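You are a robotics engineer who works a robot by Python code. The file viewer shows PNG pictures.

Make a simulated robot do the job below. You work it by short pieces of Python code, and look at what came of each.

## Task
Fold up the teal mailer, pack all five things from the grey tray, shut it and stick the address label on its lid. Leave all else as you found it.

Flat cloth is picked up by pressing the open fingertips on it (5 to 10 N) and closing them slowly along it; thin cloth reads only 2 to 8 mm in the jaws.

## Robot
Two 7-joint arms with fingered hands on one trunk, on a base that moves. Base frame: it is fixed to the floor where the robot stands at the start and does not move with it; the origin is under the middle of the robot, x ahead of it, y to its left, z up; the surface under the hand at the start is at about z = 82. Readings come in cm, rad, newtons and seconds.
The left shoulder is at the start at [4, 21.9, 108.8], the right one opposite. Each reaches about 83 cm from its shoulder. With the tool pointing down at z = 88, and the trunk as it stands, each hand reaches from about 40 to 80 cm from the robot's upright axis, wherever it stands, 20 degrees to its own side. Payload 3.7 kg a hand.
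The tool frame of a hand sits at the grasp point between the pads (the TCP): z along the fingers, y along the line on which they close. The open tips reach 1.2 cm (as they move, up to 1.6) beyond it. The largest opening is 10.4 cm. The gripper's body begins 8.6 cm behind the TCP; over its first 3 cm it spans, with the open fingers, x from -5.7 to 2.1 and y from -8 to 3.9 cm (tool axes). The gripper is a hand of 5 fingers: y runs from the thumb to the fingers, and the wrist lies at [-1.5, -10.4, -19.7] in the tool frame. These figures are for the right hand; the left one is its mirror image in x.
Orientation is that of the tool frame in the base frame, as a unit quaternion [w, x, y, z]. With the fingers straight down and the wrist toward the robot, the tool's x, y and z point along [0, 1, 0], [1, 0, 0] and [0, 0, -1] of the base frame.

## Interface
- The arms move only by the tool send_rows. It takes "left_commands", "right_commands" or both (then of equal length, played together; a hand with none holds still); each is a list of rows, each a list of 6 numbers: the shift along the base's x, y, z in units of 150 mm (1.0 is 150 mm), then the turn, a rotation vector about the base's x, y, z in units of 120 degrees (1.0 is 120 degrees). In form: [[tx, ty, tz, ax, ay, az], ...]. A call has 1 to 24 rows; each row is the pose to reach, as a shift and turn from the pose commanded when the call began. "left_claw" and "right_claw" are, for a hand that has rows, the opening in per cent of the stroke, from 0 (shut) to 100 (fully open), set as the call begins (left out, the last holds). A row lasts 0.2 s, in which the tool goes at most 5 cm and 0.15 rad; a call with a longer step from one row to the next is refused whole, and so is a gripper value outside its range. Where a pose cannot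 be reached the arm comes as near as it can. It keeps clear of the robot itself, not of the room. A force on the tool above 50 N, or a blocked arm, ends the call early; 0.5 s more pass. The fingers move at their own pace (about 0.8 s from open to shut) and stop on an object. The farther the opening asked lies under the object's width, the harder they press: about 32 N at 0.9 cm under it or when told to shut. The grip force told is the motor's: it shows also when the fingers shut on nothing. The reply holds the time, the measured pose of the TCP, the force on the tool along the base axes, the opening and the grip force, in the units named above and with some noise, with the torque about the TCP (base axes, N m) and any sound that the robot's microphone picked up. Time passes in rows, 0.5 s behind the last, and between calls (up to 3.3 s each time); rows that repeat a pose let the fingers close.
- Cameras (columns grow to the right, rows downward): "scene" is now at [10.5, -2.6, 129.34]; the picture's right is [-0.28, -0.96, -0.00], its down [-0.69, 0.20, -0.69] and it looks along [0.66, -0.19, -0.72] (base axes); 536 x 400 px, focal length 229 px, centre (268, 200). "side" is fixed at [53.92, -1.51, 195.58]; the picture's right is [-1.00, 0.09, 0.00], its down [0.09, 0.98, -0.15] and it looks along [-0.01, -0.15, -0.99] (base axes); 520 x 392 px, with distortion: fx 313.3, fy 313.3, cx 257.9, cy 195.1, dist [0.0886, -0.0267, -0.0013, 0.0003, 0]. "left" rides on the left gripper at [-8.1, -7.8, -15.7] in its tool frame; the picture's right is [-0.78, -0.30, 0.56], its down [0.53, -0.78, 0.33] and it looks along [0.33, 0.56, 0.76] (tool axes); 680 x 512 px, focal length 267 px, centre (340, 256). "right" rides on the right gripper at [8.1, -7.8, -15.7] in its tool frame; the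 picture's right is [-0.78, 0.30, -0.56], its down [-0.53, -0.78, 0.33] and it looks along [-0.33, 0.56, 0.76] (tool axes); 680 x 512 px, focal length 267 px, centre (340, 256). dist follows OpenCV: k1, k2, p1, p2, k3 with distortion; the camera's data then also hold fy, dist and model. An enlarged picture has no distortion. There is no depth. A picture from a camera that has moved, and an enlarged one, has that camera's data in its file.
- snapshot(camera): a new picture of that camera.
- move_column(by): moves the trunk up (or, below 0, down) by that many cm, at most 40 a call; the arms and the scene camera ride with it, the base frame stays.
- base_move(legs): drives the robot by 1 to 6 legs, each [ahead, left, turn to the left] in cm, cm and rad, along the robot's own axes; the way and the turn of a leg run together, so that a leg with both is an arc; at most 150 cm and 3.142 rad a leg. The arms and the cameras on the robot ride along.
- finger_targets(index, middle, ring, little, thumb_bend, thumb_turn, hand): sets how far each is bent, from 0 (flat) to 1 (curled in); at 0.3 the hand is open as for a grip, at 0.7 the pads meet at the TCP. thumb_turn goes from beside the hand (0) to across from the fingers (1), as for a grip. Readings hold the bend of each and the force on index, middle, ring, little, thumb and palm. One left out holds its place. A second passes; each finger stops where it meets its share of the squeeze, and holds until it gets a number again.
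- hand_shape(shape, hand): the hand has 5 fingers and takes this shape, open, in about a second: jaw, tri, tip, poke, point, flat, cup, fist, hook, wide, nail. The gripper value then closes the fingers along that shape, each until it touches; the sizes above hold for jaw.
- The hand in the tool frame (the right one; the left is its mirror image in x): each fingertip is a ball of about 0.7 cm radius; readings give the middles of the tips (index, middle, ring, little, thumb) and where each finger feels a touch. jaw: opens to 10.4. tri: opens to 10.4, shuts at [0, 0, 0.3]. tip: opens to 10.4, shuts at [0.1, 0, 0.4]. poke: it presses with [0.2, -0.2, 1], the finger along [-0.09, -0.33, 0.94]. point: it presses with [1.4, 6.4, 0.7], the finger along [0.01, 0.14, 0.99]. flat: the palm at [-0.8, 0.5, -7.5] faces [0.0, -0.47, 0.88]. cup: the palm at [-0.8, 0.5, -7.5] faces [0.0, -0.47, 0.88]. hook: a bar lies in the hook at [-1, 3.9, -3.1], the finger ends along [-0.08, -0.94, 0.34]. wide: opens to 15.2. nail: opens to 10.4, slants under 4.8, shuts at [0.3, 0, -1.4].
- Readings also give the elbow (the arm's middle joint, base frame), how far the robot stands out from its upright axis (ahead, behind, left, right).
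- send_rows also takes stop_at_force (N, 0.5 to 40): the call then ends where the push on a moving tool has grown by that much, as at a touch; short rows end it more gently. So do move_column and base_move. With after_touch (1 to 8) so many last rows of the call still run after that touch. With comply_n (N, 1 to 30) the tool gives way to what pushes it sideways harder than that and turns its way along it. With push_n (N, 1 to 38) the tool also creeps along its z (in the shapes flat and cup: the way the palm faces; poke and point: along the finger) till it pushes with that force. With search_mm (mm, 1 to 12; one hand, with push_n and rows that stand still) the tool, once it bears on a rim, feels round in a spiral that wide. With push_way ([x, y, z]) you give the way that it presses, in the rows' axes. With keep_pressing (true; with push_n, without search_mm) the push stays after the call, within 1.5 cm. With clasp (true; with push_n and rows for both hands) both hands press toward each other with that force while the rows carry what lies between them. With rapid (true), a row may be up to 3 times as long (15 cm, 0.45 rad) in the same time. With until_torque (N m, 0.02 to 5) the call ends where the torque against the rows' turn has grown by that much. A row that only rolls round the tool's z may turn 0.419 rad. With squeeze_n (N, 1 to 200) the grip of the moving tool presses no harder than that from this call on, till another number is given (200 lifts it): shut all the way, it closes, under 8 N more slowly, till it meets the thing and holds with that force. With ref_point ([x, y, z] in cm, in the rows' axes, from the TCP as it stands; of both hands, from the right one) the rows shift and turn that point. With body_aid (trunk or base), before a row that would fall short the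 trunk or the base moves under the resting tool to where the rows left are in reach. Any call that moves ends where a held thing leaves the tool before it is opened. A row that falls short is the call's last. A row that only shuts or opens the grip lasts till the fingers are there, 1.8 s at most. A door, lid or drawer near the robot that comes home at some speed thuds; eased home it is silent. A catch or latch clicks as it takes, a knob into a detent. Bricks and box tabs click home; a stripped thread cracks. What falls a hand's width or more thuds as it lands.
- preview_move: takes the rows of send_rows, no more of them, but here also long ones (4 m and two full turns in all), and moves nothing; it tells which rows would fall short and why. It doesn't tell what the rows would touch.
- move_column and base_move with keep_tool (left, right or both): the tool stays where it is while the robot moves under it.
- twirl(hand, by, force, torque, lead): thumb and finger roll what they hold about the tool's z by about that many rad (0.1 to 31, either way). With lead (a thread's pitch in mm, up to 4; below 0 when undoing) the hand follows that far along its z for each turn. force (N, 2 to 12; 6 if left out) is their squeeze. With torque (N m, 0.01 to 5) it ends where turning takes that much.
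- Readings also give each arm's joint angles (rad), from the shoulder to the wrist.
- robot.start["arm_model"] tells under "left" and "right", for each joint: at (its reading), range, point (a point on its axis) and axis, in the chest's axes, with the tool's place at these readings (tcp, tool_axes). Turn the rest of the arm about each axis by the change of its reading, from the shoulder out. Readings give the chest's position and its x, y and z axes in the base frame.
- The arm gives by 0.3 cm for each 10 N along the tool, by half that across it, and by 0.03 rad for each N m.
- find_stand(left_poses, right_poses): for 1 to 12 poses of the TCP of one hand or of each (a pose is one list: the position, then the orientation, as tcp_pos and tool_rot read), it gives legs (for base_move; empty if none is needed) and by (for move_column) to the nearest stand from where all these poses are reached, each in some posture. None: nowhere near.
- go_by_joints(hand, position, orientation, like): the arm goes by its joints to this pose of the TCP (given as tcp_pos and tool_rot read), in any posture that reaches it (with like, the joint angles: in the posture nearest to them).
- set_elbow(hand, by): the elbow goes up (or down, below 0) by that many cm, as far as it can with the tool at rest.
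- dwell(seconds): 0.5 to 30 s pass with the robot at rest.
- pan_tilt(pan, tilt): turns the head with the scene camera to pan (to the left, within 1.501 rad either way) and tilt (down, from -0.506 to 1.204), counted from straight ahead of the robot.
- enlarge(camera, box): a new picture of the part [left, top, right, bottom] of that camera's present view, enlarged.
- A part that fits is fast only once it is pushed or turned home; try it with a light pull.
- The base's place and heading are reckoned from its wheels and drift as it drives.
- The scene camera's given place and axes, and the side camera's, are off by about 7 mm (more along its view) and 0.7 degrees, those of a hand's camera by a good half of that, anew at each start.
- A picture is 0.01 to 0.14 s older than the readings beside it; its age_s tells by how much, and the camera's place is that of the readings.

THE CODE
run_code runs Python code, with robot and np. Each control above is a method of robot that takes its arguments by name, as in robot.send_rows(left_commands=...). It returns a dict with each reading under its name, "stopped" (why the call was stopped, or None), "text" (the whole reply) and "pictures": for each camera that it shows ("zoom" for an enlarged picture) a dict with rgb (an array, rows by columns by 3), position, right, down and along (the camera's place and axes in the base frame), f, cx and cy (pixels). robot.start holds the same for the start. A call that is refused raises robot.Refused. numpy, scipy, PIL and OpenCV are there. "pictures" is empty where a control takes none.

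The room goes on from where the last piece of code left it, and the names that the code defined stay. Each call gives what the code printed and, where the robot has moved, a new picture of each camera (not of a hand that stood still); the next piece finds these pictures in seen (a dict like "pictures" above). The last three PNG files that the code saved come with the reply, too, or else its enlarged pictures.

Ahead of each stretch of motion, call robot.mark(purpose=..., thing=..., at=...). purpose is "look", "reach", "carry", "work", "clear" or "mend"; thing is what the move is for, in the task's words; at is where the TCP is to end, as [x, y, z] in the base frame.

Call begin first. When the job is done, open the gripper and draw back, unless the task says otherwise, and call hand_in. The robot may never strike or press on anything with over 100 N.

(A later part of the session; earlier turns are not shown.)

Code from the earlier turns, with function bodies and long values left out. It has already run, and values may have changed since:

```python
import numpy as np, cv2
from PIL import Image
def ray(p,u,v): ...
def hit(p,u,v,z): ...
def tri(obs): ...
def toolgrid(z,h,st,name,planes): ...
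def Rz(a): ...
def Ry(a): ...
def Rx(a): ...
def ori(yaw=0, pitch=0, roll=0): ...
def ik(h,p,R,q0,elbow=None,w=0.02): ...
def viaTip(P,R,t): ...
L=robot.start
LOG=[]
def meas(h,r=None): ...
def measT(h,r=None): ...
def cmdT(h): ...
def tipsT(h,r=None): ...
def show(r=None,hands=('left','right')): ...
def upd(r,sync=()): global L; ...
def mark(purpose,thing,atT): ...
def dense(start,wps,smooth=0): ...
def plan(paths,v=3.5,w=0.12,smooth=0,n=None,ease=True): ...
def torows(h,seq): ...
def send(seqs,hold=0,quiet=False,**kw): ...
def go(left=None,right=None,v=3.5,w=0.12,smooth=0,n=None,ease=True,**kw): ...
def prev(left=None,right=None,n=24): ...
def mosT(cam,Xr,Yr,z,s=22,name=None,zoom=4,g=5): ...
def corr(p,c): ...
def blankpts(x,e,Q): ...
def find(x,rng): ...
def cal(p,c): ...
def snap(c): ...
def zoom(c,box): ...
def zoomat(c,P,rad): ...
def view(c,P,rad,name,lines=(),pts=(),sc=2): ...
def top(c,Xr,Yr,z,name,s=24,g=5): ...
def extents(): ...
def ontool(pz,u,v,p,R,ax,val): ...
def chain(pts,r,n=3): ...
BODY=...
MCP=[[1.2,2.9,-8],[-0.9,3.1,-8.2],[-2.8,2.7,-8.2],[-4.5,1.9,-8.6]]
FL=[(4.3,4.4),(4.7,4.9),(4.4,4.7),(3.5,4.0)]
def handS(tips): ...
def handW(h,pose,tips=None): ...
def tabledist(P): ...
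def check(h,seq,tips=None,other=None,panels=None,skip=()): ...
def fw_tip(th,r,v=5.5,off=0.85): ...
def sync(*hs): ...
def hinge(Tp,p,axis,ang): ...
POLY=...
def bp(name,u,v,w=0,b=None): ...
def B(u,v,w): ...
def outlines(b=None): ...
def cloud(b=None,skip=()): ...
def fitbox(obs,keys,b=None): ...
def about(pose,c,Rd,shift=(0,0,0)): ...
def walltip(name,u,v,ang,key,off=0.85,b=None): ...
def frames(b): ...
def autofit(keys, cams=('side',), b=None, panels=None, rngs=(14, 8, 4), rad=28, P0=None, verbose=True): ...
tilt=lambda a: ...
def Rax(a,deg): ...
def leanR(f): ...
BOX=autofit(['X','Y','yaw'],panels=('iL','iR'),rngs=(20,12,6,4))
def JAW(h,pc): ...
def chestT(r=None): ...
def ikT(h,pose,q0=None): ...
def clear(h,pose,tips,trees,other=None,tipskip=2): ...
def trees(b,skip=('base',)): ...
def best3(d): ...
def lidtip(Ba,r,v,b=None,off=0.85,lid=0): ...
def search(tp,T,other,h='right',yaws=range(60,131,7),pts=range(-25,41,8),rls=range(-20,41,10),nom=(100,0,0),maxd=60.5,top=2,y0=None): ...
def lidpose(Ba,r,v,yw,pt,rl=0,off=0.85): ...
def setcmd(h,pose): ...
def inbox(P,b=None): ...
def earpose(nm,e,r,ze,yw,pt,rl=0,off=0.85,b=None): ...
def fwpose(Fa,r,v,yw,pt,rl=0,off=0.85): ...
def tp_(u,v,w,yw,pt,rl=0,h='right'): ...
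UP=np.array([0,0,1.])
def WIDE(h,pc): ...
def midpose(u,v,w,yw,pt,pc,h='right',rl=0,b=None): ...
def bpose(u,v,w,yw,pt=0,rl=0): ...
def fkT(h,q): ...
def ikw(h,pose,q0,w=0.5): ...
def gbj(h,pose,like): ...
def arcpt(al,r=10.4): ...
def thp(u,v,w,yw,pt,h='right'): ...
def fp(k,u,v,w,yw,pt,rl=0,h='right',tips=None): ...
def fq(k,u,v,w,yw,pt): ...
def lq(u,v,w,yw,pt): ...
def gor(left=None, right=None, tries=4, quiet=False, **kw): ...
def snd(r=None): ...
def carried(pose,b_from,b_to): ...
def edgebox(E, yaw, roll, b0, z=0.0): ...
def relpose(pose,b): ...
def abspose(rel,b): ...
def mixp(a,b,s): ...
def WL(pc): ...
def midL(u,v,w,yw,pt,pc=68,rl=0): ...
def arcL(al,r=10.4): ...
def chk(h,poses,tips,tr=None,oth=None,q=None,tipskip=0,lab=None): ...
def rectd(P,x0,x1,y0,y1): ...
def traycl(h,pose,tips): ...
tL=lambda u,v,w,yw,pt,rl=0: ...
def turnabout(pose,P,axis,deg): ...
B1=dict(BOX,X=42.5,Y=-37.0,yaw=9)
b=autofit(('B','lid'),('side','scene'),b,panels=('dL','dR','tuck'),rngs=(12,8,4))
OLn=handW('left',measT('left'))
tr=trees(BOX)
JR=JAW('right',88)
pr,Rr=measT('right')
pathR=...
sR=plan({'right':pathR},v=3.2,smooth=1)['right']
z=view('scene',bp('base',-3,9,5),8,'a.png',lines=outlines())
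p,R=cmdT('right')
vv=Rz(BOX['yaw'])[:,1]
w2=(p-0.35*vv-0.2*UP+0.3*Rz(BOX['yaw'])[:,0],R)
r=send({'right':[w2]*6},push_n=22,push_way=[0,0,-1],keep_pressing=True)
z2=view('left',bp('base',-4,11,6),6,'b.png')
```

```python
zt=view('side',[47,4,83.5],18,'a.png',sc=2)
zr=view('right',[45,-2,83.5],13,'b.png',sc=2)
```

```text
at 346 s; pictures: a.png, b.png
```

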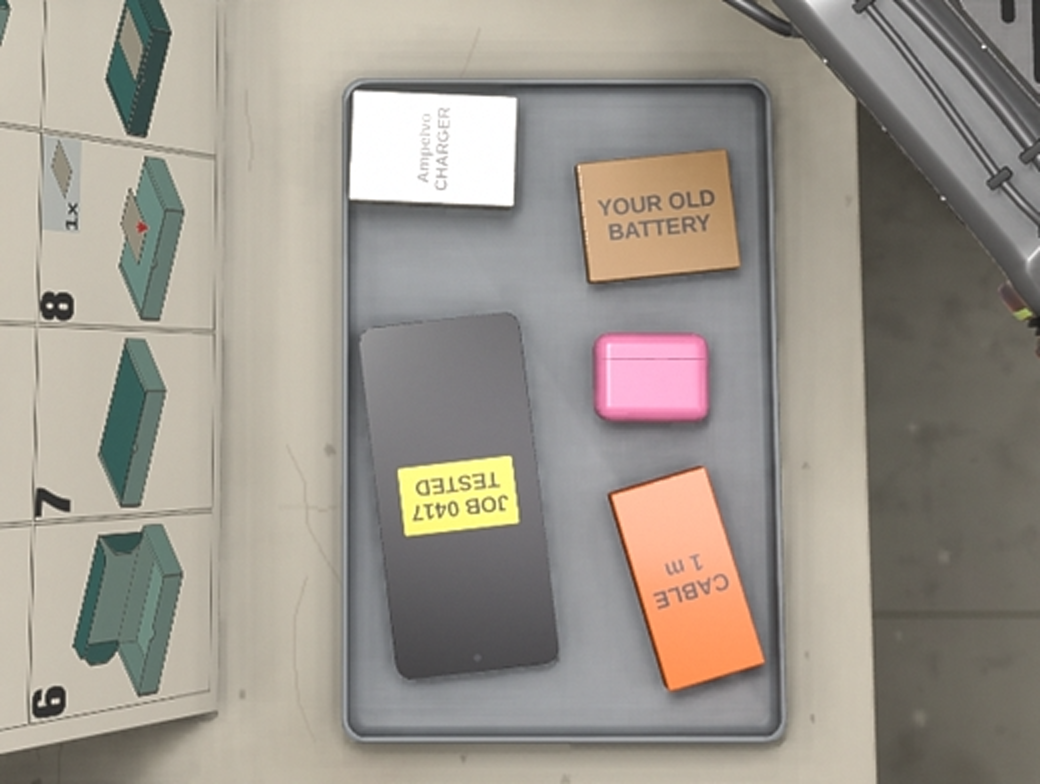

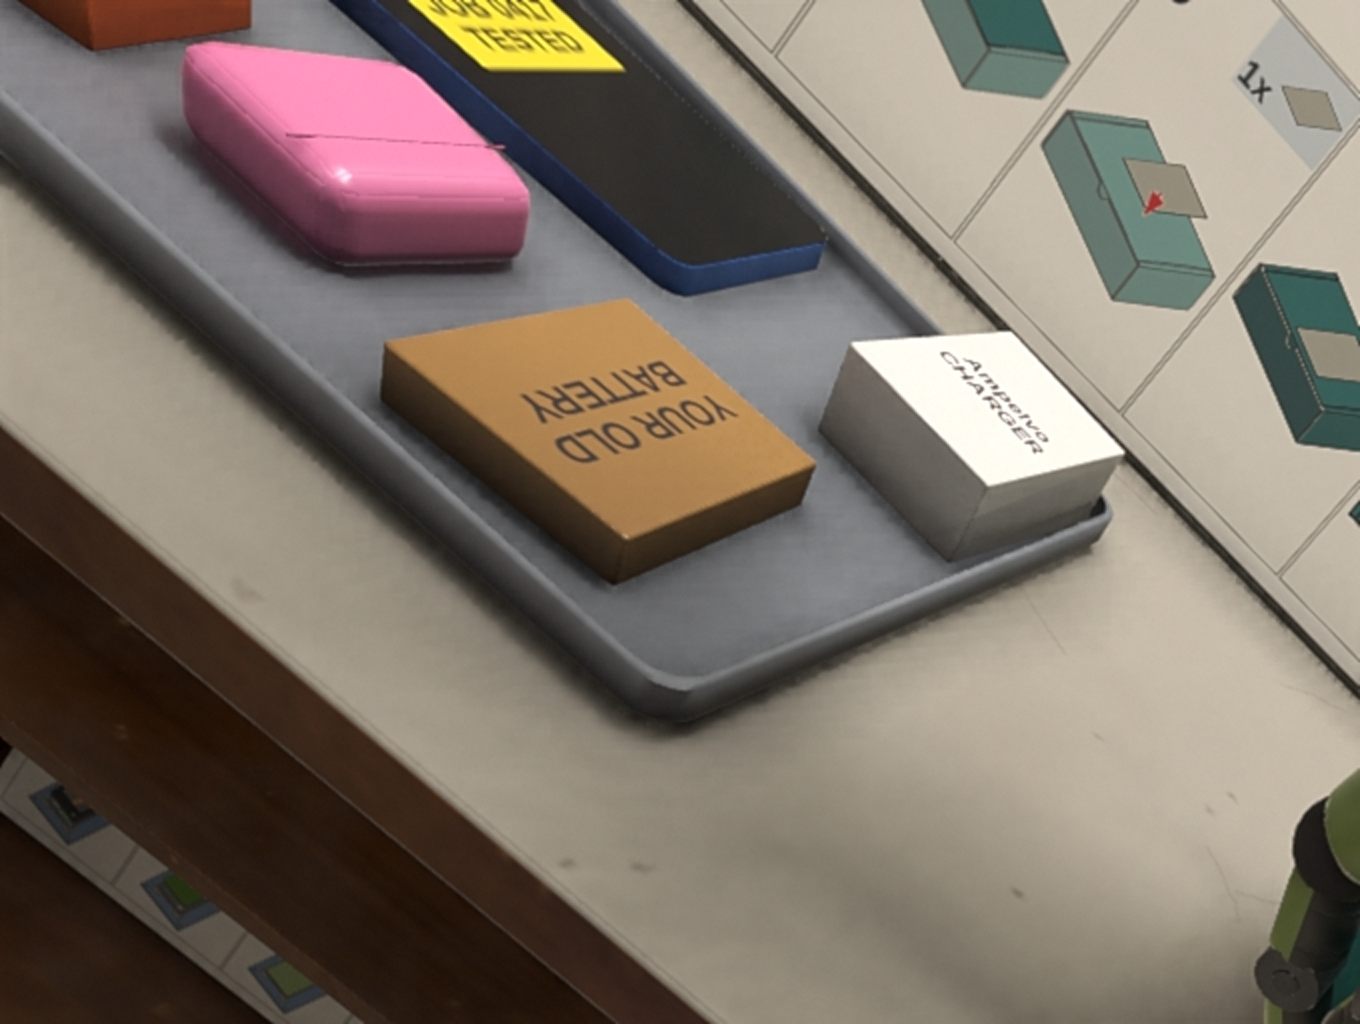

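```python
pairs={'bat_nr':((726,150),(624,541)),'bat_fr':((577,164),(815,466)),'bat_fl':((590,281),(628,299)),'bat_nl':((740,266),(385,343)),
'ch_nr':((517,97),(987,487)),'ch_fr':((353,91),(1124,455)),'ch_fl':((349,199),(1012,331)),'ch_nl':((514,207),(853,342)),
'ph_lab1':((511,456),(488,70)),'ph_lab2':((397,468),(626,71))}
for k,(a,b_) in pairs.items():
    X,e=tri([(zt,*a),(zr,*b_)]); print(k,X.round(2),e)
# vertical edges seen from the right camera
for k,topxy,bot in (('bat',(624,541),(617,582)),('bat2',(385,343),(382,399)),('ch',(987,487),(951,559)),('ch2',(853,342),(820,429)),('phone',(690,268),(686,294))):
    for zf in (82.4,):
        Pb=hit(zr,*bot,zf); d=ray(zr,*topxy); t=((Pb-zr['position'])[:2]@d[:2])/(d[:2]@d[:2]); print(k,Pb.round(2),'height %.2f'%((zr['position']+t*d)[2]-zf))
def rect(px,z):
    P=np.array([hit(zt,u,v,z) for u,v in px]); c=P.mean(0); a=(P[1]-P[0]+P[2]-P[3])/2; b_=(P[3]-P[0]+P[2]-P[1])/2
    return c.round(2),round(np.linalg.norm(a),2),round(np.linalg.norm(b_),2),round(np.degrees(np.arctan2(a[1],a[0])),1)
print('charger',rect([(517,97),(353,91),(349,199),(514,207)],85.4))
print('battery',rect([(726,150),(577,164),(590,281),(740,266)],83.8))
print('earbuds',rect([(709,334),(594,334),(594,422),(709,422)],84.0))
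print('cable',rect([(705,466),(611,494),(670,690),(765,662)],84.6))
print('phone',rect([(519,310),(359,327),(397,681),(560,662)],83.3))
print('tray',rect([(772,78),(341,79),(342,744),(786,743)],83.3))
```

```text
bat_nr [37.59 -7.33 83.76] [0.04, 0.04]
bat_fr [44.47 -6.64 83.72] [0.02, 0.02]
bat_fl [43.94 -1.26 83.77] [0.04, 0.04]
bat_nl [37.05 -1.98 83.79] [0.04, 0.04]
ch_nr [47.31 -9.55 85.18] [0.0, 0.0]
ch_fr [54.83 -9.81 85.12] [0.01, 0.01]
ch_fl [55.   -4.87 85.22] [0.04, 0.04]
ch_nl [47.52 -4.59 85.25] [0.1, 0.1]
ph_lab1 [47.59  6.66 83.25] [0.07, 0.07]
ph_lab2 [52.76  7.25 83.23] [0.03, 0.03]
bat [37.91 -7.24 82.4 ] height 1.11
bat2 [37.2  -1.92 82.4 ] height 1.29
ch [47.75 -9.4  82.4 ] height 2.53
ch2 [47.8  -4.55 82.4 ] height 2.72
phone [47.92  0.24 82.4 ] height 0.72
charger (array([51.15, -7.15, 85.4 ]), np.float64(7.51), np.float64(4.99), np.float64(-2.2))
battery (array([40.74, -4.27, 83.8 ]), np.float64(6.93), np.float64(5.39), np.float64(5.8))
earbuds (array([41.17,  3.16, 84.  ]), np.float64(5.24), np.float64(3.97), np.float64(0.2))
cable (array([39.74, 12.  , 84.6 ]), np.float64(4.43), np.float64(8.94), np.float64(16.3))
phone (array([49.94,  8.38, 83.3 ]), np.float64(7.4), np.float64(15.89), np.float64(6.5))
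tray (array([45.29,  4.37, 83.3 ]), np.float64(20.01), np.float64(30.06), np.float64(0.4))
at 346 s; pictures: none, as the robot has not moved
```

```python
import inspect
show()
print(BOX)
zs=view('side',B(0,0,3),24,'a.png',sc=2)
zc=view('scene',B(0,0,3),24,'b.png',sc=2)
Image.fromarray(cv2.resize(snap('scene')['rgb'],None,fx=2,fy=2,interpolation=cv2.INTER_CUBIC)).save('c.png')
```

```text
t 345.7 stopped: None | chest [-11.3 -29.2 118.1]
  left T [ 39.69 -25.68  84.67] dcmd [-0.16 -0.03  0.01] drot 0.012 F [ 0.  -0.2  0.1] w 1.41 ff [0.0, 0.0, 0.0, 0.1, 0.1, 0.0] elb [ 20.   5. 107.] q [ 1.16  0.49 -1.36  1.4   1.55 -1.01 -0.64]
  right T [ 30.24 -27.15  88.76] dcmd [0. 0. 0.] drot 0.000 F [-8.6 -0.5 22. ] w 9.09 ff [0.0, 21.8, 0.0, 0.1, 0.0, 0.0] elb [ 10. -56.  92.] q [ 0.56  0.22 -1.04  2.12 -0.03 -1.65  0.88]
  > right_touch: [-, [-1.34, 5.22, 1.22], -, -, -]
  > right joints allow a turn about the tool's z of: [0.698, -3.316]
  > heard: click, click
{'X': 42.14856532742619, 'Y': -37.01485049418864, 'yaw': 8.707684518376473, 'tilt': 0.0, 'F': 89.13611523243382, 'B': 84, 'lid': 8, 'tuck': 0.0, 'dL': 0.6812133129911585, 'dR': 0.0, 'eFL': 90, 'eFR': 91, 'eBL': 90, 'eBR': 91, 'sL': 89, 'sR': 90, 'tL': 80, 'tR': 90, 'iL': 100, 'iR': 90, 'Z': 0, 'pitch': 0, 'roll': 0}
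at 346 s; pictures: a.png, b.png, c.png
```

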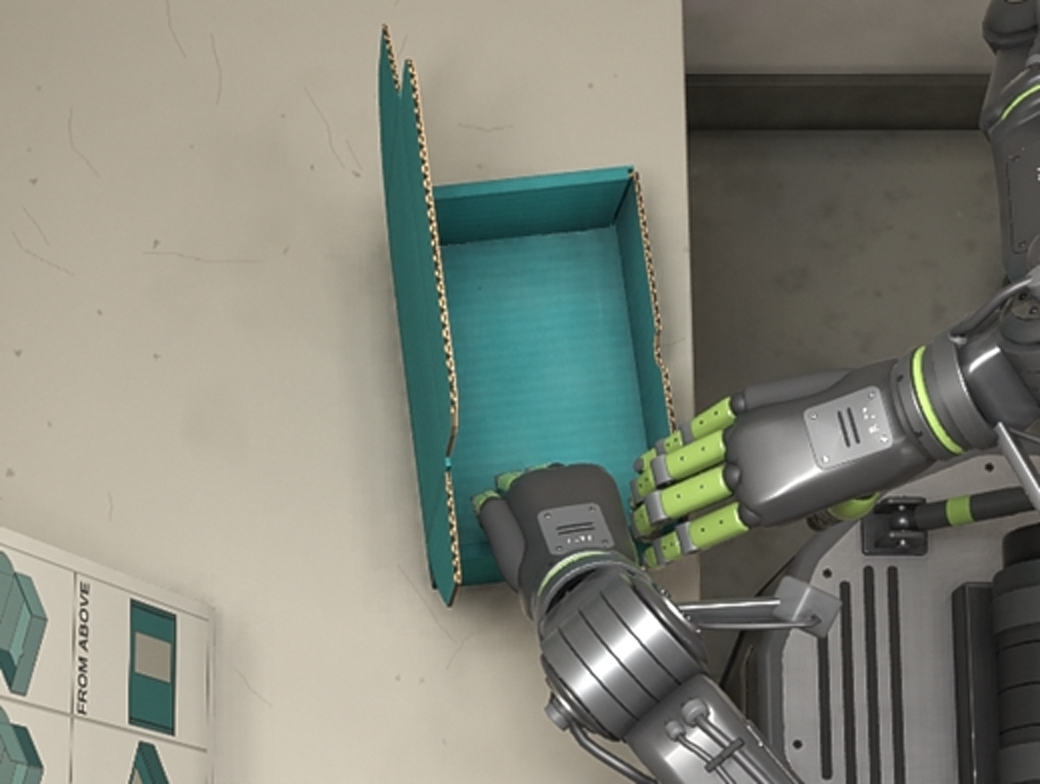

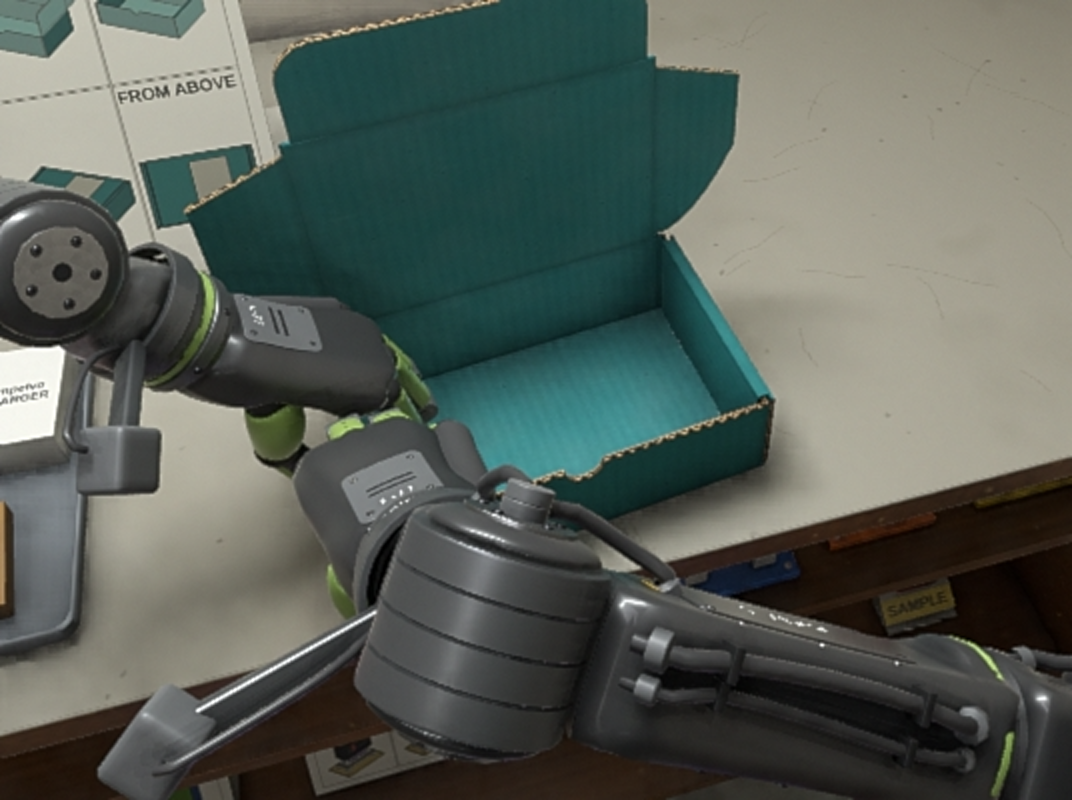

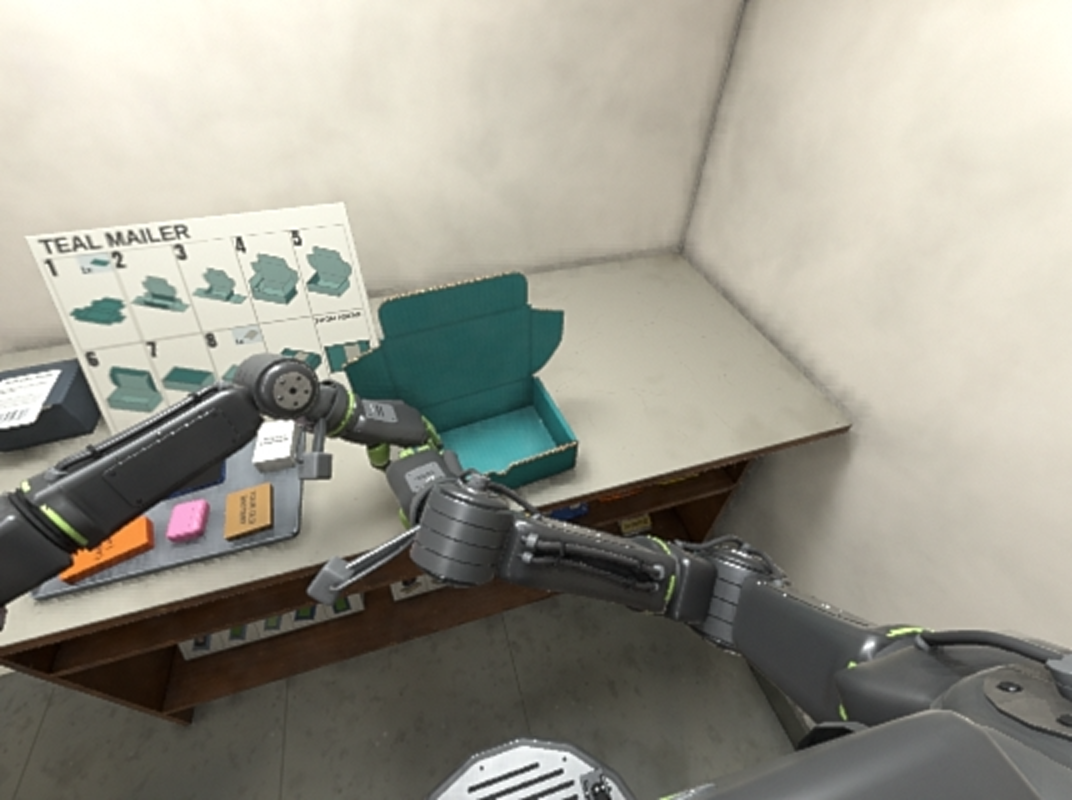

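```python
BOX.update(tL=90,iL=90,sL=90,yaw=5.5,X=42.7)
print(POLY)
obs=[(zs,633,168,'sR',-7.1,-17.72),(zs,615,225,'base',-6.95,-10.5),(zc,774,399,'F',-13.41,-11.05),(zc,768,463,'base',-7.16,-11.28),(zc,660,308,'base',6.95,-10.5),(zc,668,236,'sR',7.1,-17.72),
 (zc,739,74,'dR',27.2,-15.58),(zc,186,211,'dL',27.2,15.58),(zs,385,25,'dR',27.2,-15.58),(zs,658,345,'F',-12.6,0)]
b=fitbox(obs,['X','Y','yaw','B','lid','F'])
zs=view('side',B(0,0,3),24,'a.png',lines=outlines(b),sc=2)
zc=view('scene',B(0,0,3),24,'b.png',lines=outlines(b),sc=2)
```

```text
{'base': [(-7.16, -11.28), (-7.16, 11.28), (7.16, 11.28), (7.16, -11.28)], 'F': [(-7.16, -11.05), (-13.41, -11.05), (-13.41, 11.05), (-7.16, 11.05)], 'B': [(7.16, -11.05), (13.46, -11.05), (13.46, 11.05), (7.16, 11.05)], 'lid': [(13.46, -10.2), (27.44, -10.2), (27.44, 10.2), (13.46, 10.2)], 'tuck': [(27.44, -9.75), (31.2, -9.75), (32.5, -9.2), (33.03, -7.8), (33.03, 7.8), (32.5, 9.2), (31.2, 9.75), (27.44, 9.75)], 'eFL': [(-7.42, 11.05), (-7.42, 17.35), (-7.8, 17.75), (-11.64, 17.75), (-12.95, 15.2), (-13.22, 11.05)], 'eBL': [(7.42, 11.05), (7.42, 17.35), (7.8, 17.75), (11.64, 17.75), (12.95, 15.2), (13.22, 11.05)], 'dL': [(13.8, 10.2), (14.0, 11.2), (15.0, 12.6), (17, 14.2), (19.6, 15.58), (24.8, 15.58), (26.7, 10.2)], 'sL': [(-7.25, 11.28), (-7.25, 17.72), (7.25, 17.72), (7.25, 11.28)], 'tL': [(-6.85, 17.72), (-6.85, 18.36), (6.85, 18.36), (6.85, 17.72)], 'iL': [(-6.85, 18.36), (-6.54, 24.4), (6.54, 24.4), (6.85, 18.36)], 'eFR': [(-7.42, -11.05), (-7.42, -17.35), (-7.8, -17.75), (-11.64, -17.75), (-12.95, -15.2), (-13.22, -11.05)], 'eBR': [(7.42, -11.05), (7.42, -17.35), (7.8, -17.75), (11.64, -17.75), (12.95, -15.2), (13.22, -11.05)], 'dR': [(13.8, -10.2), (14.0, -11.2), (15.0, -12.6), (17, -14.2), (19.6, -15.58), (24.8, -15.58),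 (26.7, -10.2)], 'sR': [(-7.25, -11.28), (-7.25, -17.72), (7.25, -17.72), (7.25, -11.28)], 'tR': [(-6.85, -17.72), (-6.85, -18.36), (6.85, -18.36), (6.85, -17.72)], 'iR': [(-6.85, -18.36), (-6.54, -24.4), (6.54, -24.4), (6.85, -18.36)]}
{'X': 41.56, 'Y': -37.48, 'yaw': 7.63, 'B': 46.7, 'lid': 60.19, 'F': 89.37} res [0.22 0.06 0.12 0.07 0.15 0.25 0.17 0.17 0.01 0.3 ]
at 346 s; pictures: a.png, b.png
```

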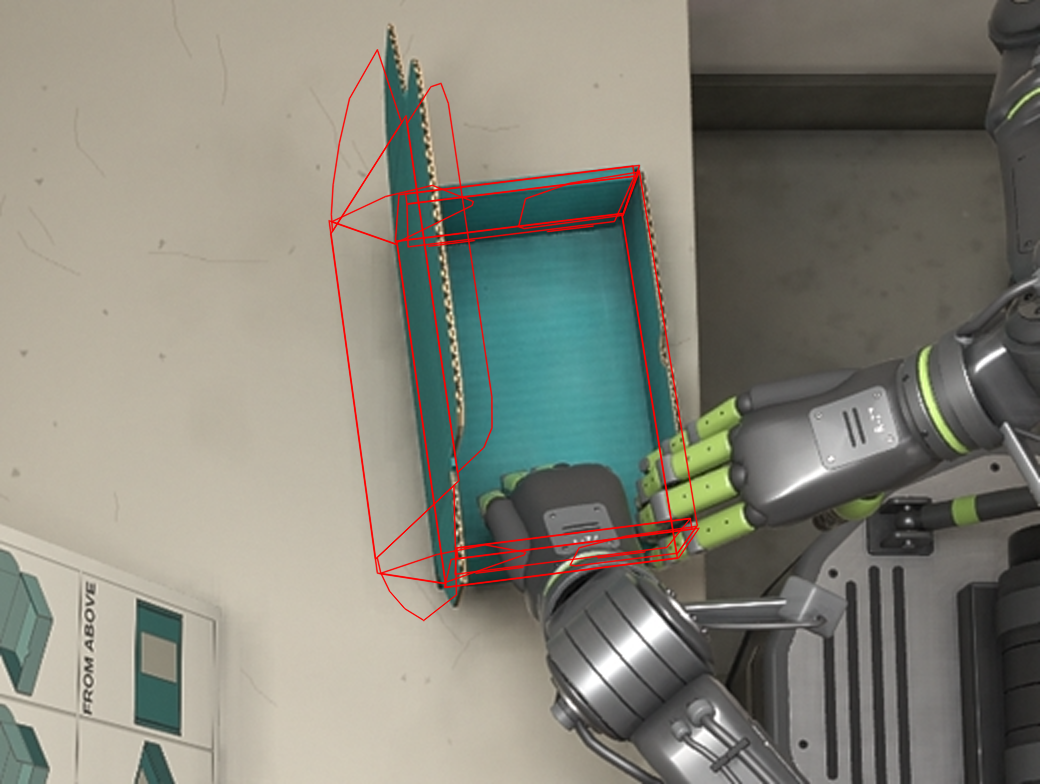

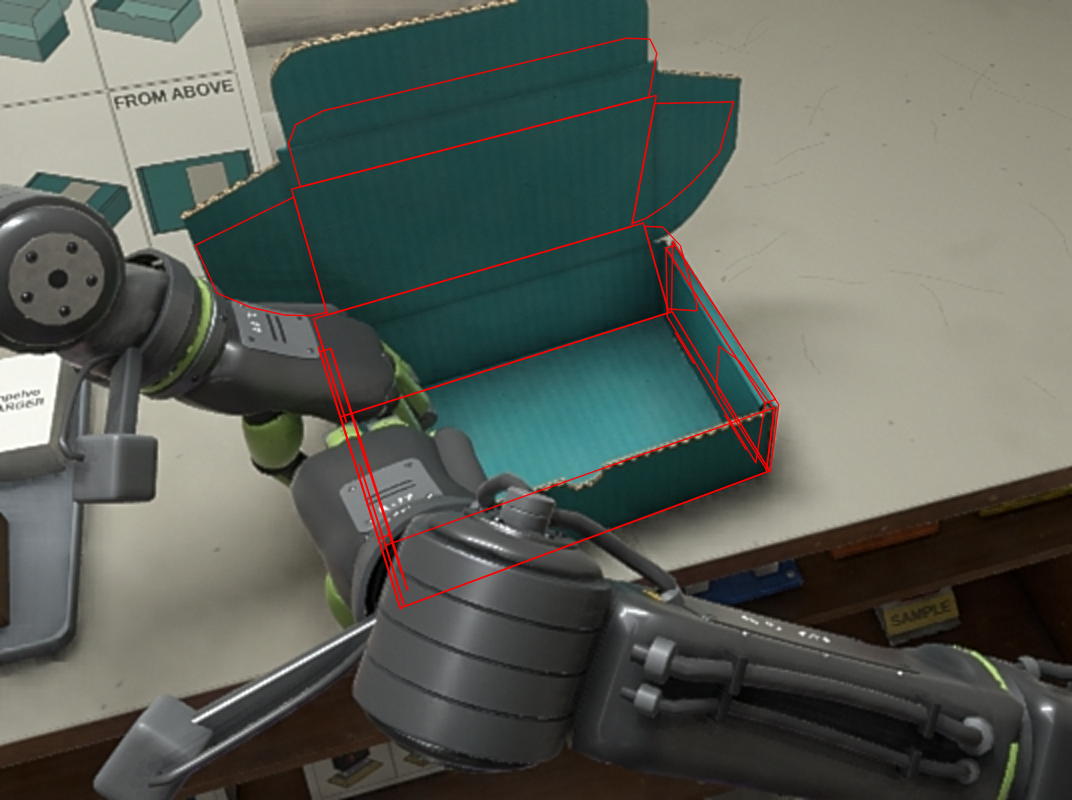

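```python
obs=[(zs,638,168,'sR',-7.1,-17.72),(zs,620,225,'base',-6.95,-10.5),(zc,776,406,'F',-13.41,-11.05),(zc,770,469,'base',-7.16,-11.28),(zc,663,313,'base',6.95,-10.5),(zc,671,239,'sR',7.1,-17.72),
 (zc,740,77,'dR',24.8,-15.58),(zc,183,216,'dL',24.8,15.58),(zs,390,25,'dR',24.8,-15.58),(zs,662,345,'F',-12.6,0),(zc,656,61,'lid',27.44,-10.2),(zc,279,150,'lid',27.44,10.2)]
b=fitbox(obs,['X','Y','yaw','B','lid','F','dL','dR'])
BOX=b
zs=view('side',B(0,0,3),24,'a.png',lines=outlines(b),sc=2)
zc=view('scene',B(0,0,3),24,'b.png',lines=outlines(b),sc=2)
```

```text
{'X': 41.64, 'Y': -37.52, 'yaw': 7.65, 'B': 85.13, 'lid': 5.76, 'F': 89.34, 'dL': -2.92, 'dR': 0.77} res [0.27 0.1  0.1  0.05 0.18 0.21 0.04 0.06 0.03 0.27 0.11 0.12]
at 346 s; pictures: a.png, b.png
```

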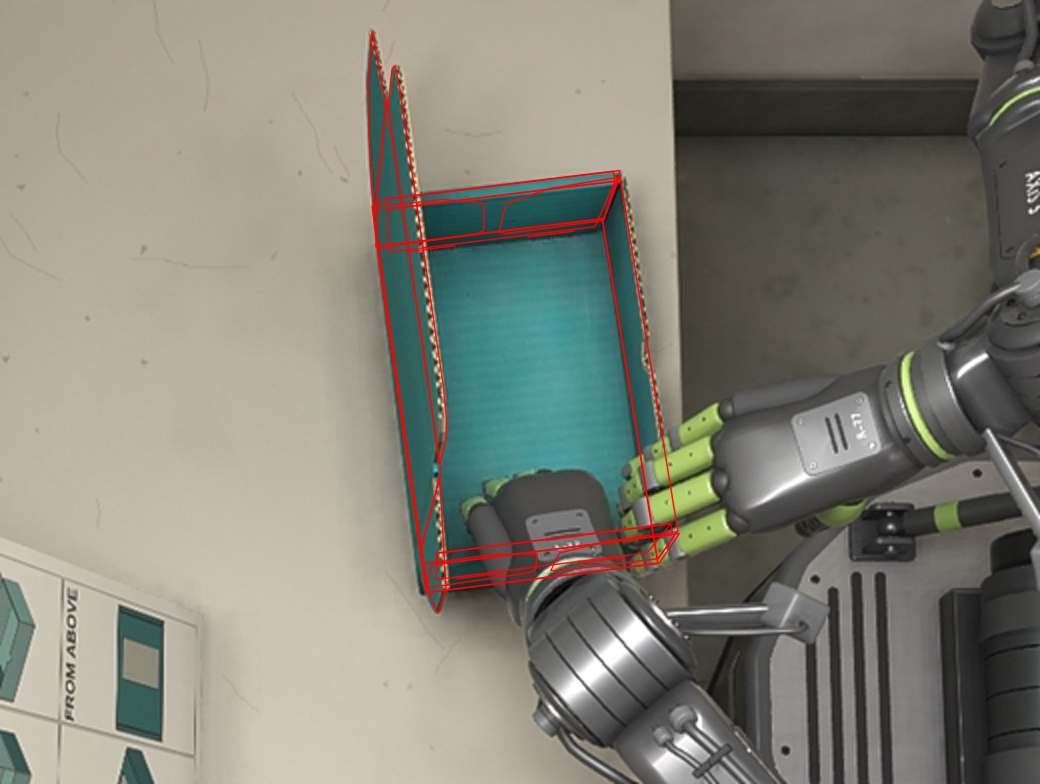

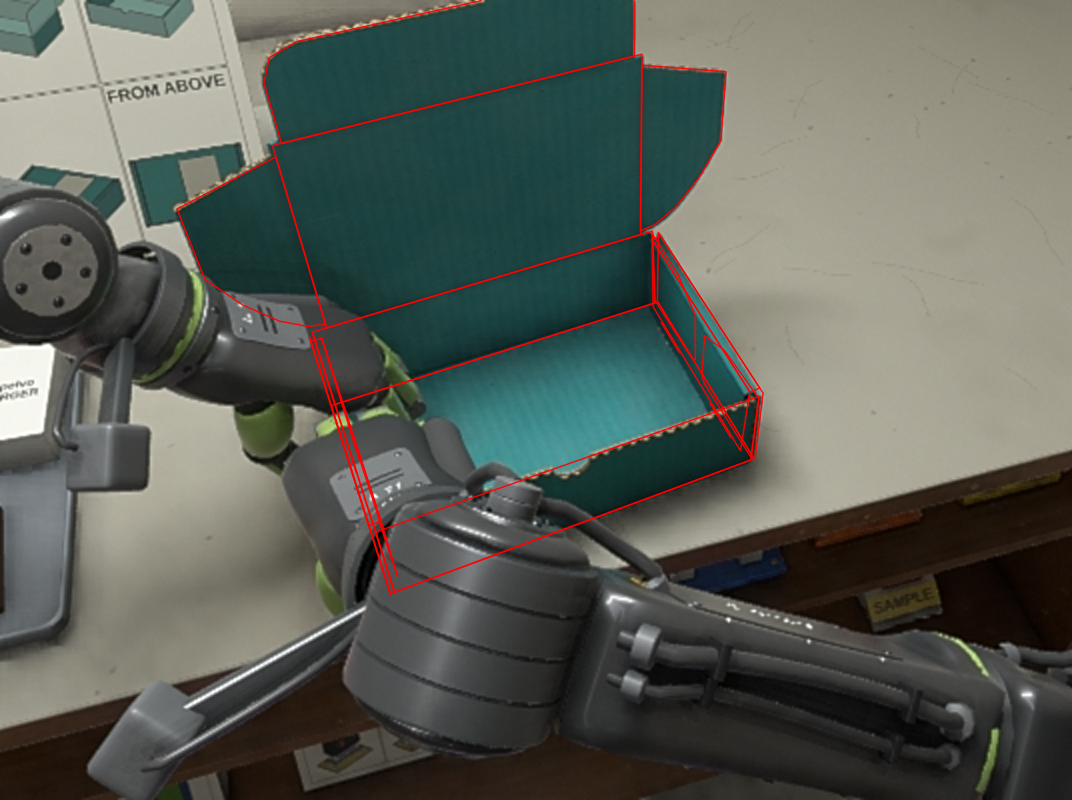

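```python
print(np.round([inbox(p) for p in tipsT('left')],2)); print(np.round([inbox(p) for p in tipsT('right')],2))
print(L['left_fingertips'],L['left_finger bends'] if 'left_finger bends' in L else [k for k in L if k.startswith('left')])
TT=trees(BOX); oth=handW('right',measT('right'))
p0,R0=cmdT('left')
chk('left',[(p0+[0,0,d],R0) for d in (0,2,4,6,8,10)],None,TT,oth)
zt=top('side',(33,58),(-13,22),83.2,'a.png',s=28,g=1)
```

```text
[[-0.91  9.56  1.97]
 [ 0.86  9.59  1.9 ]
 [ 2.51  9.25  2.35]
 [ 3.93  8.44  3.45]
 [-0.38 12.27  2.58]]
[[ -4.73  12.91   7.06]
 [ -4.65  11.16   7.13]
 [ -4.53   9.56   7.56]
 [ -4.64   8.01   9.12]
 [-15.09  11.37   5.29]]
[[-0.6, 2.45, 0.36], [1.17, 2.45, 0.44], [2.82, 2.8, -0.01], [4.24, 3.58, -1.13], [-0.02, -0.28, -0.12]] ['left_tcp_pos', 'left_tool_rot', 'left_ft_force', 'left_mean force', 'left_torque', 'left_width', 'left_gripper_force', 'left_shape', 'left_bend', 'left_finger forces', 'left_fingertips', 'left_joint angles', 'left_elbow']
0 [ 39.9 -25.7  84.7] sL 0.2, iL 0.3, eFL 0.5 oth 1.7 ik 0.00 mg 0.85 [ 1.1  0.5 -1.2  1.4  1.5 -1.1 -0.6] elb [ 19.   5. 105.] wr [ 40. -16. 105.]
1 [ 39.9 -25.7  86.7] sL 0.2, iL 0.3, eFL 0.5 oth 1.9 ik 0.00 mg 0.87 [ 1.1  0.5 -1.3  1.4  1.5 -1.1 -0.6] elb [ 20.   5. 106.] wr [ 40. -16. 107.]
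2 [ 39.9 -25.7  88.7] sL 0.3, tL 0.3, iL 0.3 oth 2.0 ik 0.00 mg 0.88 [ 1.2  0.5 -1.3  1.4  1.5 -1.1 -0.6] elb [ 20.   5. 108.] wr [ 40. -16. 109.]
3 [ 39.9 -25.7  90.7] tL 1.0, iL 1.0, sL 1.5 oth 2.2 ik 0.00 mg 0.86 [ 1.2  0.5 -1.3  1.4  1.6 -1.1 -0.6] elb [ 20.   6. 109.] wr [ 40. -16. 111.]
4 [ 39.9 -25.7  92.7] lid 1.8, dL 1.9, tuck 2.1 oth 2.7 ik 0.00 mg 0.85 [ 1.3  0.5 -1.3  1.4  1.6 -1.2 -0.5] elb [ 21.   6. 110.] wr [ 40. -16. 113.]
5 [ 39.9 -25.7  94.7] tuck 1.8, lid 1.9, dL 2.1 oth 3.3 ik 0.00 mg 0.83 [ 1.3  0.5 -1.3  1.5  1.6 -1.2 -0.5] elb [ 21.   6. 112.] wr [ 40. -16. 115.]
at 346 s; pictures: a.png
```

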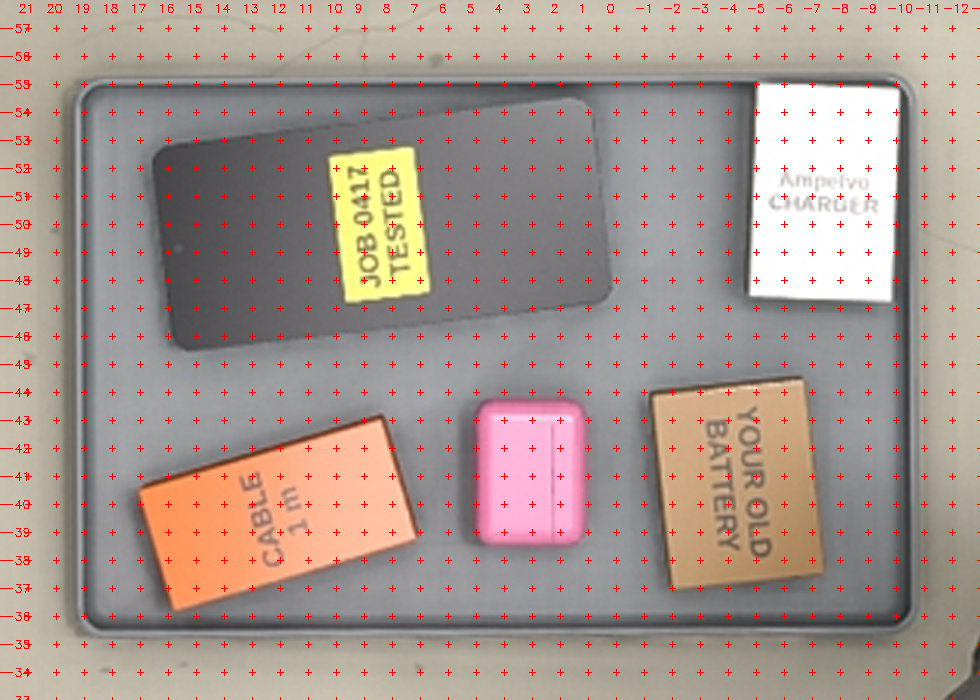

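```python
print(type(LOG),len(LOG)); 
seen_=set()
for r in LOG:
    for h in ('left','right'):
        if max(r[h+'_finger forces'])<0.4:
            key=(h,r[h+'_shape'],round(r[h+'_width']))
            if key not in seen_ and r[h+'_width']>1.5:
                seen_.add(key); print(h,r[h+'_shape'],r[h+'_width'],r[h+'_fingertips'])
print(BODY,MCP,FL)
```

```text
<class 'list'> 158
left jaw 10.36 [[-0.6, 5.8, 0.34], [1.15, 5.89, 0.41], [2.82, 6.03, 0.09], [4.33, 5.68, -1.87], [0.04, -5.86, 0.19]]
right jaw 10.36 [[0.62, 5.78, 0.3], [-1.14, 5.92, 0.47], [-2.78, 5.92, -0.06], [-4.27, 5.68, -1.95], [0.05, -5.89, 0.24]]
left fingers 6.67 [[-1.12, 8.53, -1.31], [1.0, -1.75, -3.3], [2.33, -2.18, -3.0], [3.42, -1.71, -2.62], [-4.2, 1.03, -1.26]]
left fingers 7.51 [[-1.22, 9.71, -2.52], [0.98, -0.7, -5.71], [2.51, -1.0, -6.29], [3.63, -0.79, -6.67], [-4.16, 1.26, -1.38]]
right jaw 5.7 [[0.62, 3.63, 0.41], [-1.09, 3.6, 0.37], [-2.68, 3.62, 0.02], [-4.26, 3.9, -1.21], [-0.01, -3.72, 0.34]]
right wide 14.86 [[0.55, 8.17, -1.27], [-1.15, 8.06, -1.15], [-2.82, 7.94, -1.33], [-4.45, 7.46, -3.49], [-0.07, -8.26, -1.22]]
left fingers 5.05 [[-1.29, 9.54, -2.49], [0.98, -0.7, -5.71], [2.51, -1.0, -6.29], [3.63, -0.79, -6.67], [-1.43, 3.18, -2.56]]
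right wide 5.71 [[0.61, 3.63, 0.41], [-1.08, 3.55, 0.44], [-2.71, 3.63, 0.03], [-4.2, 3.83, -1.26], [-0.03, -3.65, 0.37]]
right wide 3.6 [[0.62, 2.49, 0.39], [-1.08, 2.51, 0.37], [-2.65, 2.74, 0.06], [-4.39, 2.93, -1.19], [0.01, -2.52, 0.23]]
right wide 3.46 [[0.56, 2.3, 0.37], [-1.08, 2.44, 0.43], [-2.86, 2.4, 0.05], [-4.3, 2.64, -1.23], [-0.05, -2.42, 0.32]]
right wide 9.85 [[0.57, 5.85, 0.22], [-1.08, 5.89, 0.4], [-2.82, 5.9, 0.04], [-4.33, 5.72, -1.86], [-0.04, -5.98, 0.25]]
right fingers 3.32 [[0.92, 6.99, -0.3], [-1.11, 1.68, 0.02], [-2.89, 1.75, -0.02], [-4.57, 1.84, -1.0], [1.32, 2.53, -1.9]]
left jaw 9.0 [[-0.57, 5.27, 0.42], [1.17, 5.34, 0.37], [2.7, 5.26, 0.05], [4.27, 5.3, -1.72], [0.02, -5.41, 0.36]]
right fingers 4.93 [[1.2, 9.55, -2.46], [-0.98, -0.73, -5.68], [-2.4, -1.48, -5.57], [-3.0, -1.86, -3.81], [1.37, 3.2, -2.57]]
left jaw 8.26 [[-0.6, 4.92, 0.36], [1.07, 4.86, 0.42], [2.76, 4.88, -0.02], [4.22, 4.78, -1.47], [0.02, -4.89, 0.27]]
right fingers 3.65 [[1.02, 7.65, -0.63], [-1.1, 1.49, -0.21], [-2.78, 1.34, 0.0], [-4.33, 1.39, -0.93], [1.36, 2.64, -2.23]]
right wide 6.75 [[0.63, 4.1, 0.43], [-1.12, 4.22, 0.41], [-2.73, 4.15, 0.12], [-4.27, 4.23, -1.37], [0.04, -4.26, 0.31]]
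right fingers 10.29 [[0.94, 8.42, -1.26], [-1.12, 9.2, -0.81], [-3.14, 8.46, -1.29], [-4.92, 6.92, -2.93], [0.14, -3.19, 0.31]]
right tri 9.83 [[0.81, 5.63, 0.39], [-0.94, 5.31, 0.61], [-2.48, -0.92, -5.2], [-3.61, -0.86, -5.8], [-0.08, -5.36, 0.22]]
right jaw 3.69 [[0.53, 2.37, 0.29], [-1.09, 2.41, 0.44], [-2.65, 2.52, -0.08], [-4.24, 2.65, -1.21], [0.01, -2.77, 0.35]]
left fingers 3.2 [[-0.88, 7.48, -0.42], [1.01, -0.32, -1.32], [2.58, -0.28, -1.33], [3.77, -0.23, -1.29], [-1.42, 3.14, -2.62]]
right jaw 9.09 [[0.63, 5.28, 0.49], [-1.12, 5.21, 0.4], [-2.72, 5.27, -0.03], [-4.25, 5.32, -1.62], [0.05, -5.32, 0.25]]
[[1, 2.6, -8, 1.4], [-1, 2.8, -8.2, 1.4], [-2.9, 2.4, -8.2, 1.4], [-4.5, 1.6, -8.6, 1.3], [0, 0, -10, 2.3], [-3.3, 0, -10, 2.3], [-1.5, -3, -12, 3.5], [-1.5, -6, -14.3, 4.0], [-1.5, -10.4, -19.7, 5.5], [8.4, -8.4, -16.5, 2.4], [4.5, -7.8, -16, 1.2]] [[1.2, 2.9, -8], [-0.9, 3.1, -8.2], [-2.8, 2.7, -8.2], [-4.5, 1.9, -8.6]] [(4.3, 4.4), (4.7, 4.9), (4.4, 4.7), (3.5, 4.0)]
at 346 s; pictures: none, as the robot has not moved
```

```python
pr,Rr=measT('right'); setcmd('right',(pr-[0,0,1.2],Rr))
p0,R0=cmdT('left')
PH=np.array([49.94,8.38,82.45]); 
hov=(np.array([49.2,9.4,91.0]),ori(6.5))
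sl=plan({'left':[(p0+[-0.2,0,8.5],R0),(np.array([39.5,-15,96.]),ori(-55)),(np.array([45,1,95.]),ori(-12)),hov]},v=4,w=0.13,smooth=2)['left']
restR=(np.array([28,-63,99.]),ori(35,15))
sr=plan({'right':[(pr+[-0.3,0,5],Rr),(np.array([27,-40,97.]),ori(20,10)),restR]},v=4,w=0.13,smooth=2)['right']
sr=[cmdT('right')]*2+sr
n=max(len(sl),len(sr)); sl+= [sl[-1]]*(n-len(sl)); sr+=[sr[-1]]*(n-len(sr)); print(n)
ql=qr=None
for a,b_ in zip(sl,sr):
    ql,e,pts,mg=ikT('left',a,ql); qr,e2,pts2,mg2=ikT('right',b_,qr)
    o=handW('right',b_); c=clear('left',a,JAW('left',80),TT,o,0); c2=clear('right',b_,None,TT,None,0)
    print(a[0].round(1),best3(c),'oth %.1f'%c['other'],'mg %.2f'%mg,pts[3].round(0),'|',b_[0].round(1),best3(c2),'mg %.2f'%mg2,pts2[3].round(0))
print(robot.preview_move(left_commands=torows('left',sl),right_commands=torows('right',sr))['text'])
```

```text
15
[ 39.8 -25.7  86.8] dL 2.0, lid 2.0, other 2.1 oth 2.1 mg 0.87 [ 20.   5. 107.] | [ 30.2 -27.2  87.6] tL -0.6, eFL -0.6, sL -0.6 mg 0.42 [ 15. -60.  97.]
[ 39.7 -25.7  90.8] dL 2.0, lid 2.0, other 2.3 oth 2.3 mg 0.86 [ 20.   6. 109.] | [ 30.2 -27.2  87.6] tL -0.6, eFL -0.6, sL -0.6 mg 0.42 [ 20. -61. 105.]
[ 39.6 -24.2  93.6] dL 2.0, lid 2.1, tuck 2.5 oth 2.9 mg 0.86 [ 20.   7. 111.] | [ 30.1 -27.2  89.7] tL 0.9, sL 0.9, iL 0.9 mg 0.38 [ 21. -61. 110.]
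[ 39.6 -21.2  94.4] dL 1.5, lid 2.5, other 4.0 oth 4.0 mg 0.89 [ 18.  10. 111.] | [ 29.8 -27.7  93.4] iL 4.6, tL 4.6, sL 4.6 mg 0.32 [ 22. -61. 115.]
[ 39.5 -18.2  95.2] dL 1.0, lid 5.3, sL 6.2 oth 7.9 mg 0.83 [ 16.  13. 111.] | [ 29.  -31.1  94.8] tL 6.0, iL 6.0, F 6.1 mg 0.21 [ 21. -65. 116.]
[ 39.6 -15.2  95.9] dL 3.4, lid 7.7, tuck 8.5 oth 14.0 mg 0.77 [ 15.  15. 112.] | [ 28.2 -34.7  95.7] F 6.9, iL 8.1, tL 8.1 mg 0.12 [ 18. -69. 115.]
[ 40.4 -12.4  95.8] dL 5.1, lid 10.0, tL 10.9 oth 20.7 mg 0.76 [ 13.  16. 112.] | [ 27.4 -38.4  96.6] F 8.0, iL 11.0, tL 11.0 mg 0.04 [ 14. -74. 114.]
[41.3 -9.7 95.7] dL 7.2, table 12.4, lid 12.5 oth 27.2 mg 0.76 [ 12.  17. 112.] | [ 27.1 -42.1  97.2] F 8.8, iR 11.1, tR 11.1 mg 0.00 [  9. -77. 113.]
[42.3 -6.9 95.5] dL 10.0, table 12.2, lid 15.4 oth 32.2 mg 0.77 [ 11.  18. 112.] | [ 27.3 -46.   97.5] F 9.3, iR 10.0, tR 10.0 mg 0.01 [  4. -80. 113.]
[43.2 -4.2 95.3] table 12.0, dL 13.2, lid 18.5 oth 37.3 mg 0.79 [ 11.  18. 112.] | [ 27.4 -49.8  97.9] sR 9.8, tR 9.8, iR 9.8 mg 0.05 [ -1. -82. 114.]
[44.2 -1.4 95.2] table 11.9, dL 16.4, lid 21.8 oth 42.3 mg 0.82 [ 10.  19. 113.] | [ 27.6 -53.6  98.2] sR 10.3, tR 10.5, F 10.5 mg 0.11 [ -5. -83. 117.]
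[45.2  1.4 94.7] table 11.4, dL 19.8, tuck 23.0 oth 47.3 mg 0.87 [ 10.  19. 113.] | [ 27.8 -57.5  98.5] sR 11.5, tR 11.7, F 11.7 mg 0.20 [ -8. -83. 120.]
[46.8  4.7 93.3] table 10.0, dL 20.1, tuck 23.5 oth 52.7 mg 0.96 [ 10.  19. 112.] | [ 27.9 -61.3  98.9] sR 13.6, tR 13.7, F 13.9 mg 0.31 [-10. -83. 121.]
[48.5  7.9 91.7] table 8.4, dL 20.4, tuck 24.6 oth 56.6 mg 0.99 [ 10.  18. 111.] | [ 28. -63.  99.] sR 14.7, tR 14.9, F 15.0 mg 0.37 [-11. -83. 120.]
[49.2  9.4 91. ] table 7.7, dL 20.8, lid 25.2 oth 57.7 mg 0.99 [ 11.  18. 111.] | [ 28. -63.  99.] sR 14.7, tR 14.9, F 15.0 mg 0.37 [-11. -83. 120.]
every row is in reach
left fingertips at the last pose, as now bent (base frame): [[52.3, 4.4, 90.7], [52.3, 6.1, 90.7], [52.5, 7.8, 91.1], [53.3, 9.4, 92.3], [49.5, 5.0, 91.2]]
right fingertips at the last pose, as now bent (base frame): [[26.5, -62.3, 99.6], [27.3, -63.8, 99.6], [28.2, -65.2, 100.0], [28.6, -66.7, 101.6], [17.8, -67.9, 97.5]]
at 346 s; pictures: scene, side
```

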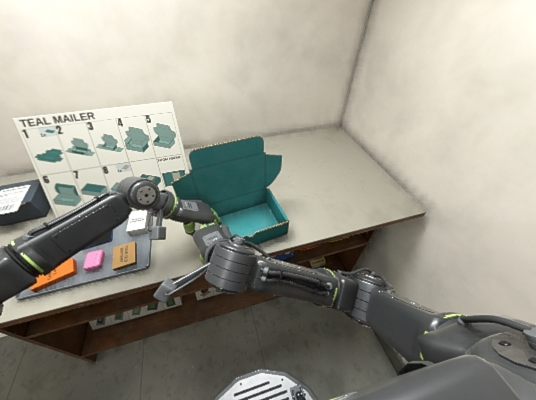

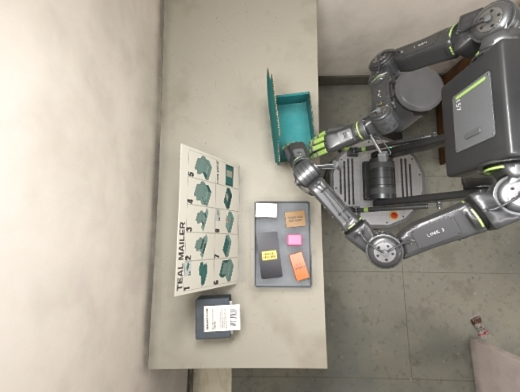

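```python
sl=plan({'left':[(p0+[-0.3,0,8.5],R0),(np.array([38.3,-15,96.]),ori(-57)),(np.array([44.5,1,95.]),ori(-12)),hov]},v=4,w=0.13,smooth=2)['left']
restR=(np.array([38,-63,101.]),ori(15,15))
sr=plan({'right':[(pr+[0,0,5],Rr),(np.array([32,-40,98.]),ori(15,12)),restR]},v=4,w=0.13,smooth=2)['right']
sr=[cmdT('right')]*2+sr
n=max(len(sl),len(sr)); sl+= [sl[-1]]*(n-len(sl)); sr+=[sr[-1]]*(n-len(sr)); print(n)
for a,b_ in list(zip(sl,sr))[:8]:
    o=handW('right',b_); c=clear('left',a,JAW('left',80),TT,o,0); print(best3(c))
mark('reach','phone',hov[0])
r=send({'left':sl,'right':sr},left_claw=84)
```

```text
15
dL 2.0, lid 2.0, other 2.1
dL 2.1, lid 2.1, other 2.2
dL 2.2, lid 2.4, other 2.6
dL 2.0, other 3.1, lid 3.2
dL 2.2, lid 6.4, sL 6.8
dL 4.6, lid 8.9, tL 9.4
dL 6.1, lid 11.0, tL 11.5
dL 8.0, table 12.4, lid 13.2
t 349.7 stopped: None | chest [-10.8 -29.3 117.9]
  left T [49.08  9.4  91.  ] dcmd [-0.12 -0.   -0.  ] drot 0.006 F [0.6 0.6 0.1] w 8.64 ff [0.0, 0.0, 0.0, 0.0, 0.1, 0.1] elb [ 11.  18. 113.] q [ 1.23  1.03 -1.3   1.42  1.05 -0.97  0.6 ]
  right T [ 38.06 -62.99 100.76] dcmd [ 0.06  0.01 -0.24] drot 0.056 F [ 0.4  0.  -0.5] w 9.15 ff [0.1, 0.0, 0.0, 0.0, 0.0, 0.1] elb [  1. -79. 104.] q [ 0.42  1.04 -0.09  2.02  1.07 -1.26  0.21]
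  > left joints allow a turn about the tool's z of: [1.396, -1.92]
  > right joints allow a turn about the tool's z of: [2.443, -3.316]
at 350 s; pictures: scene, right, left, side
```

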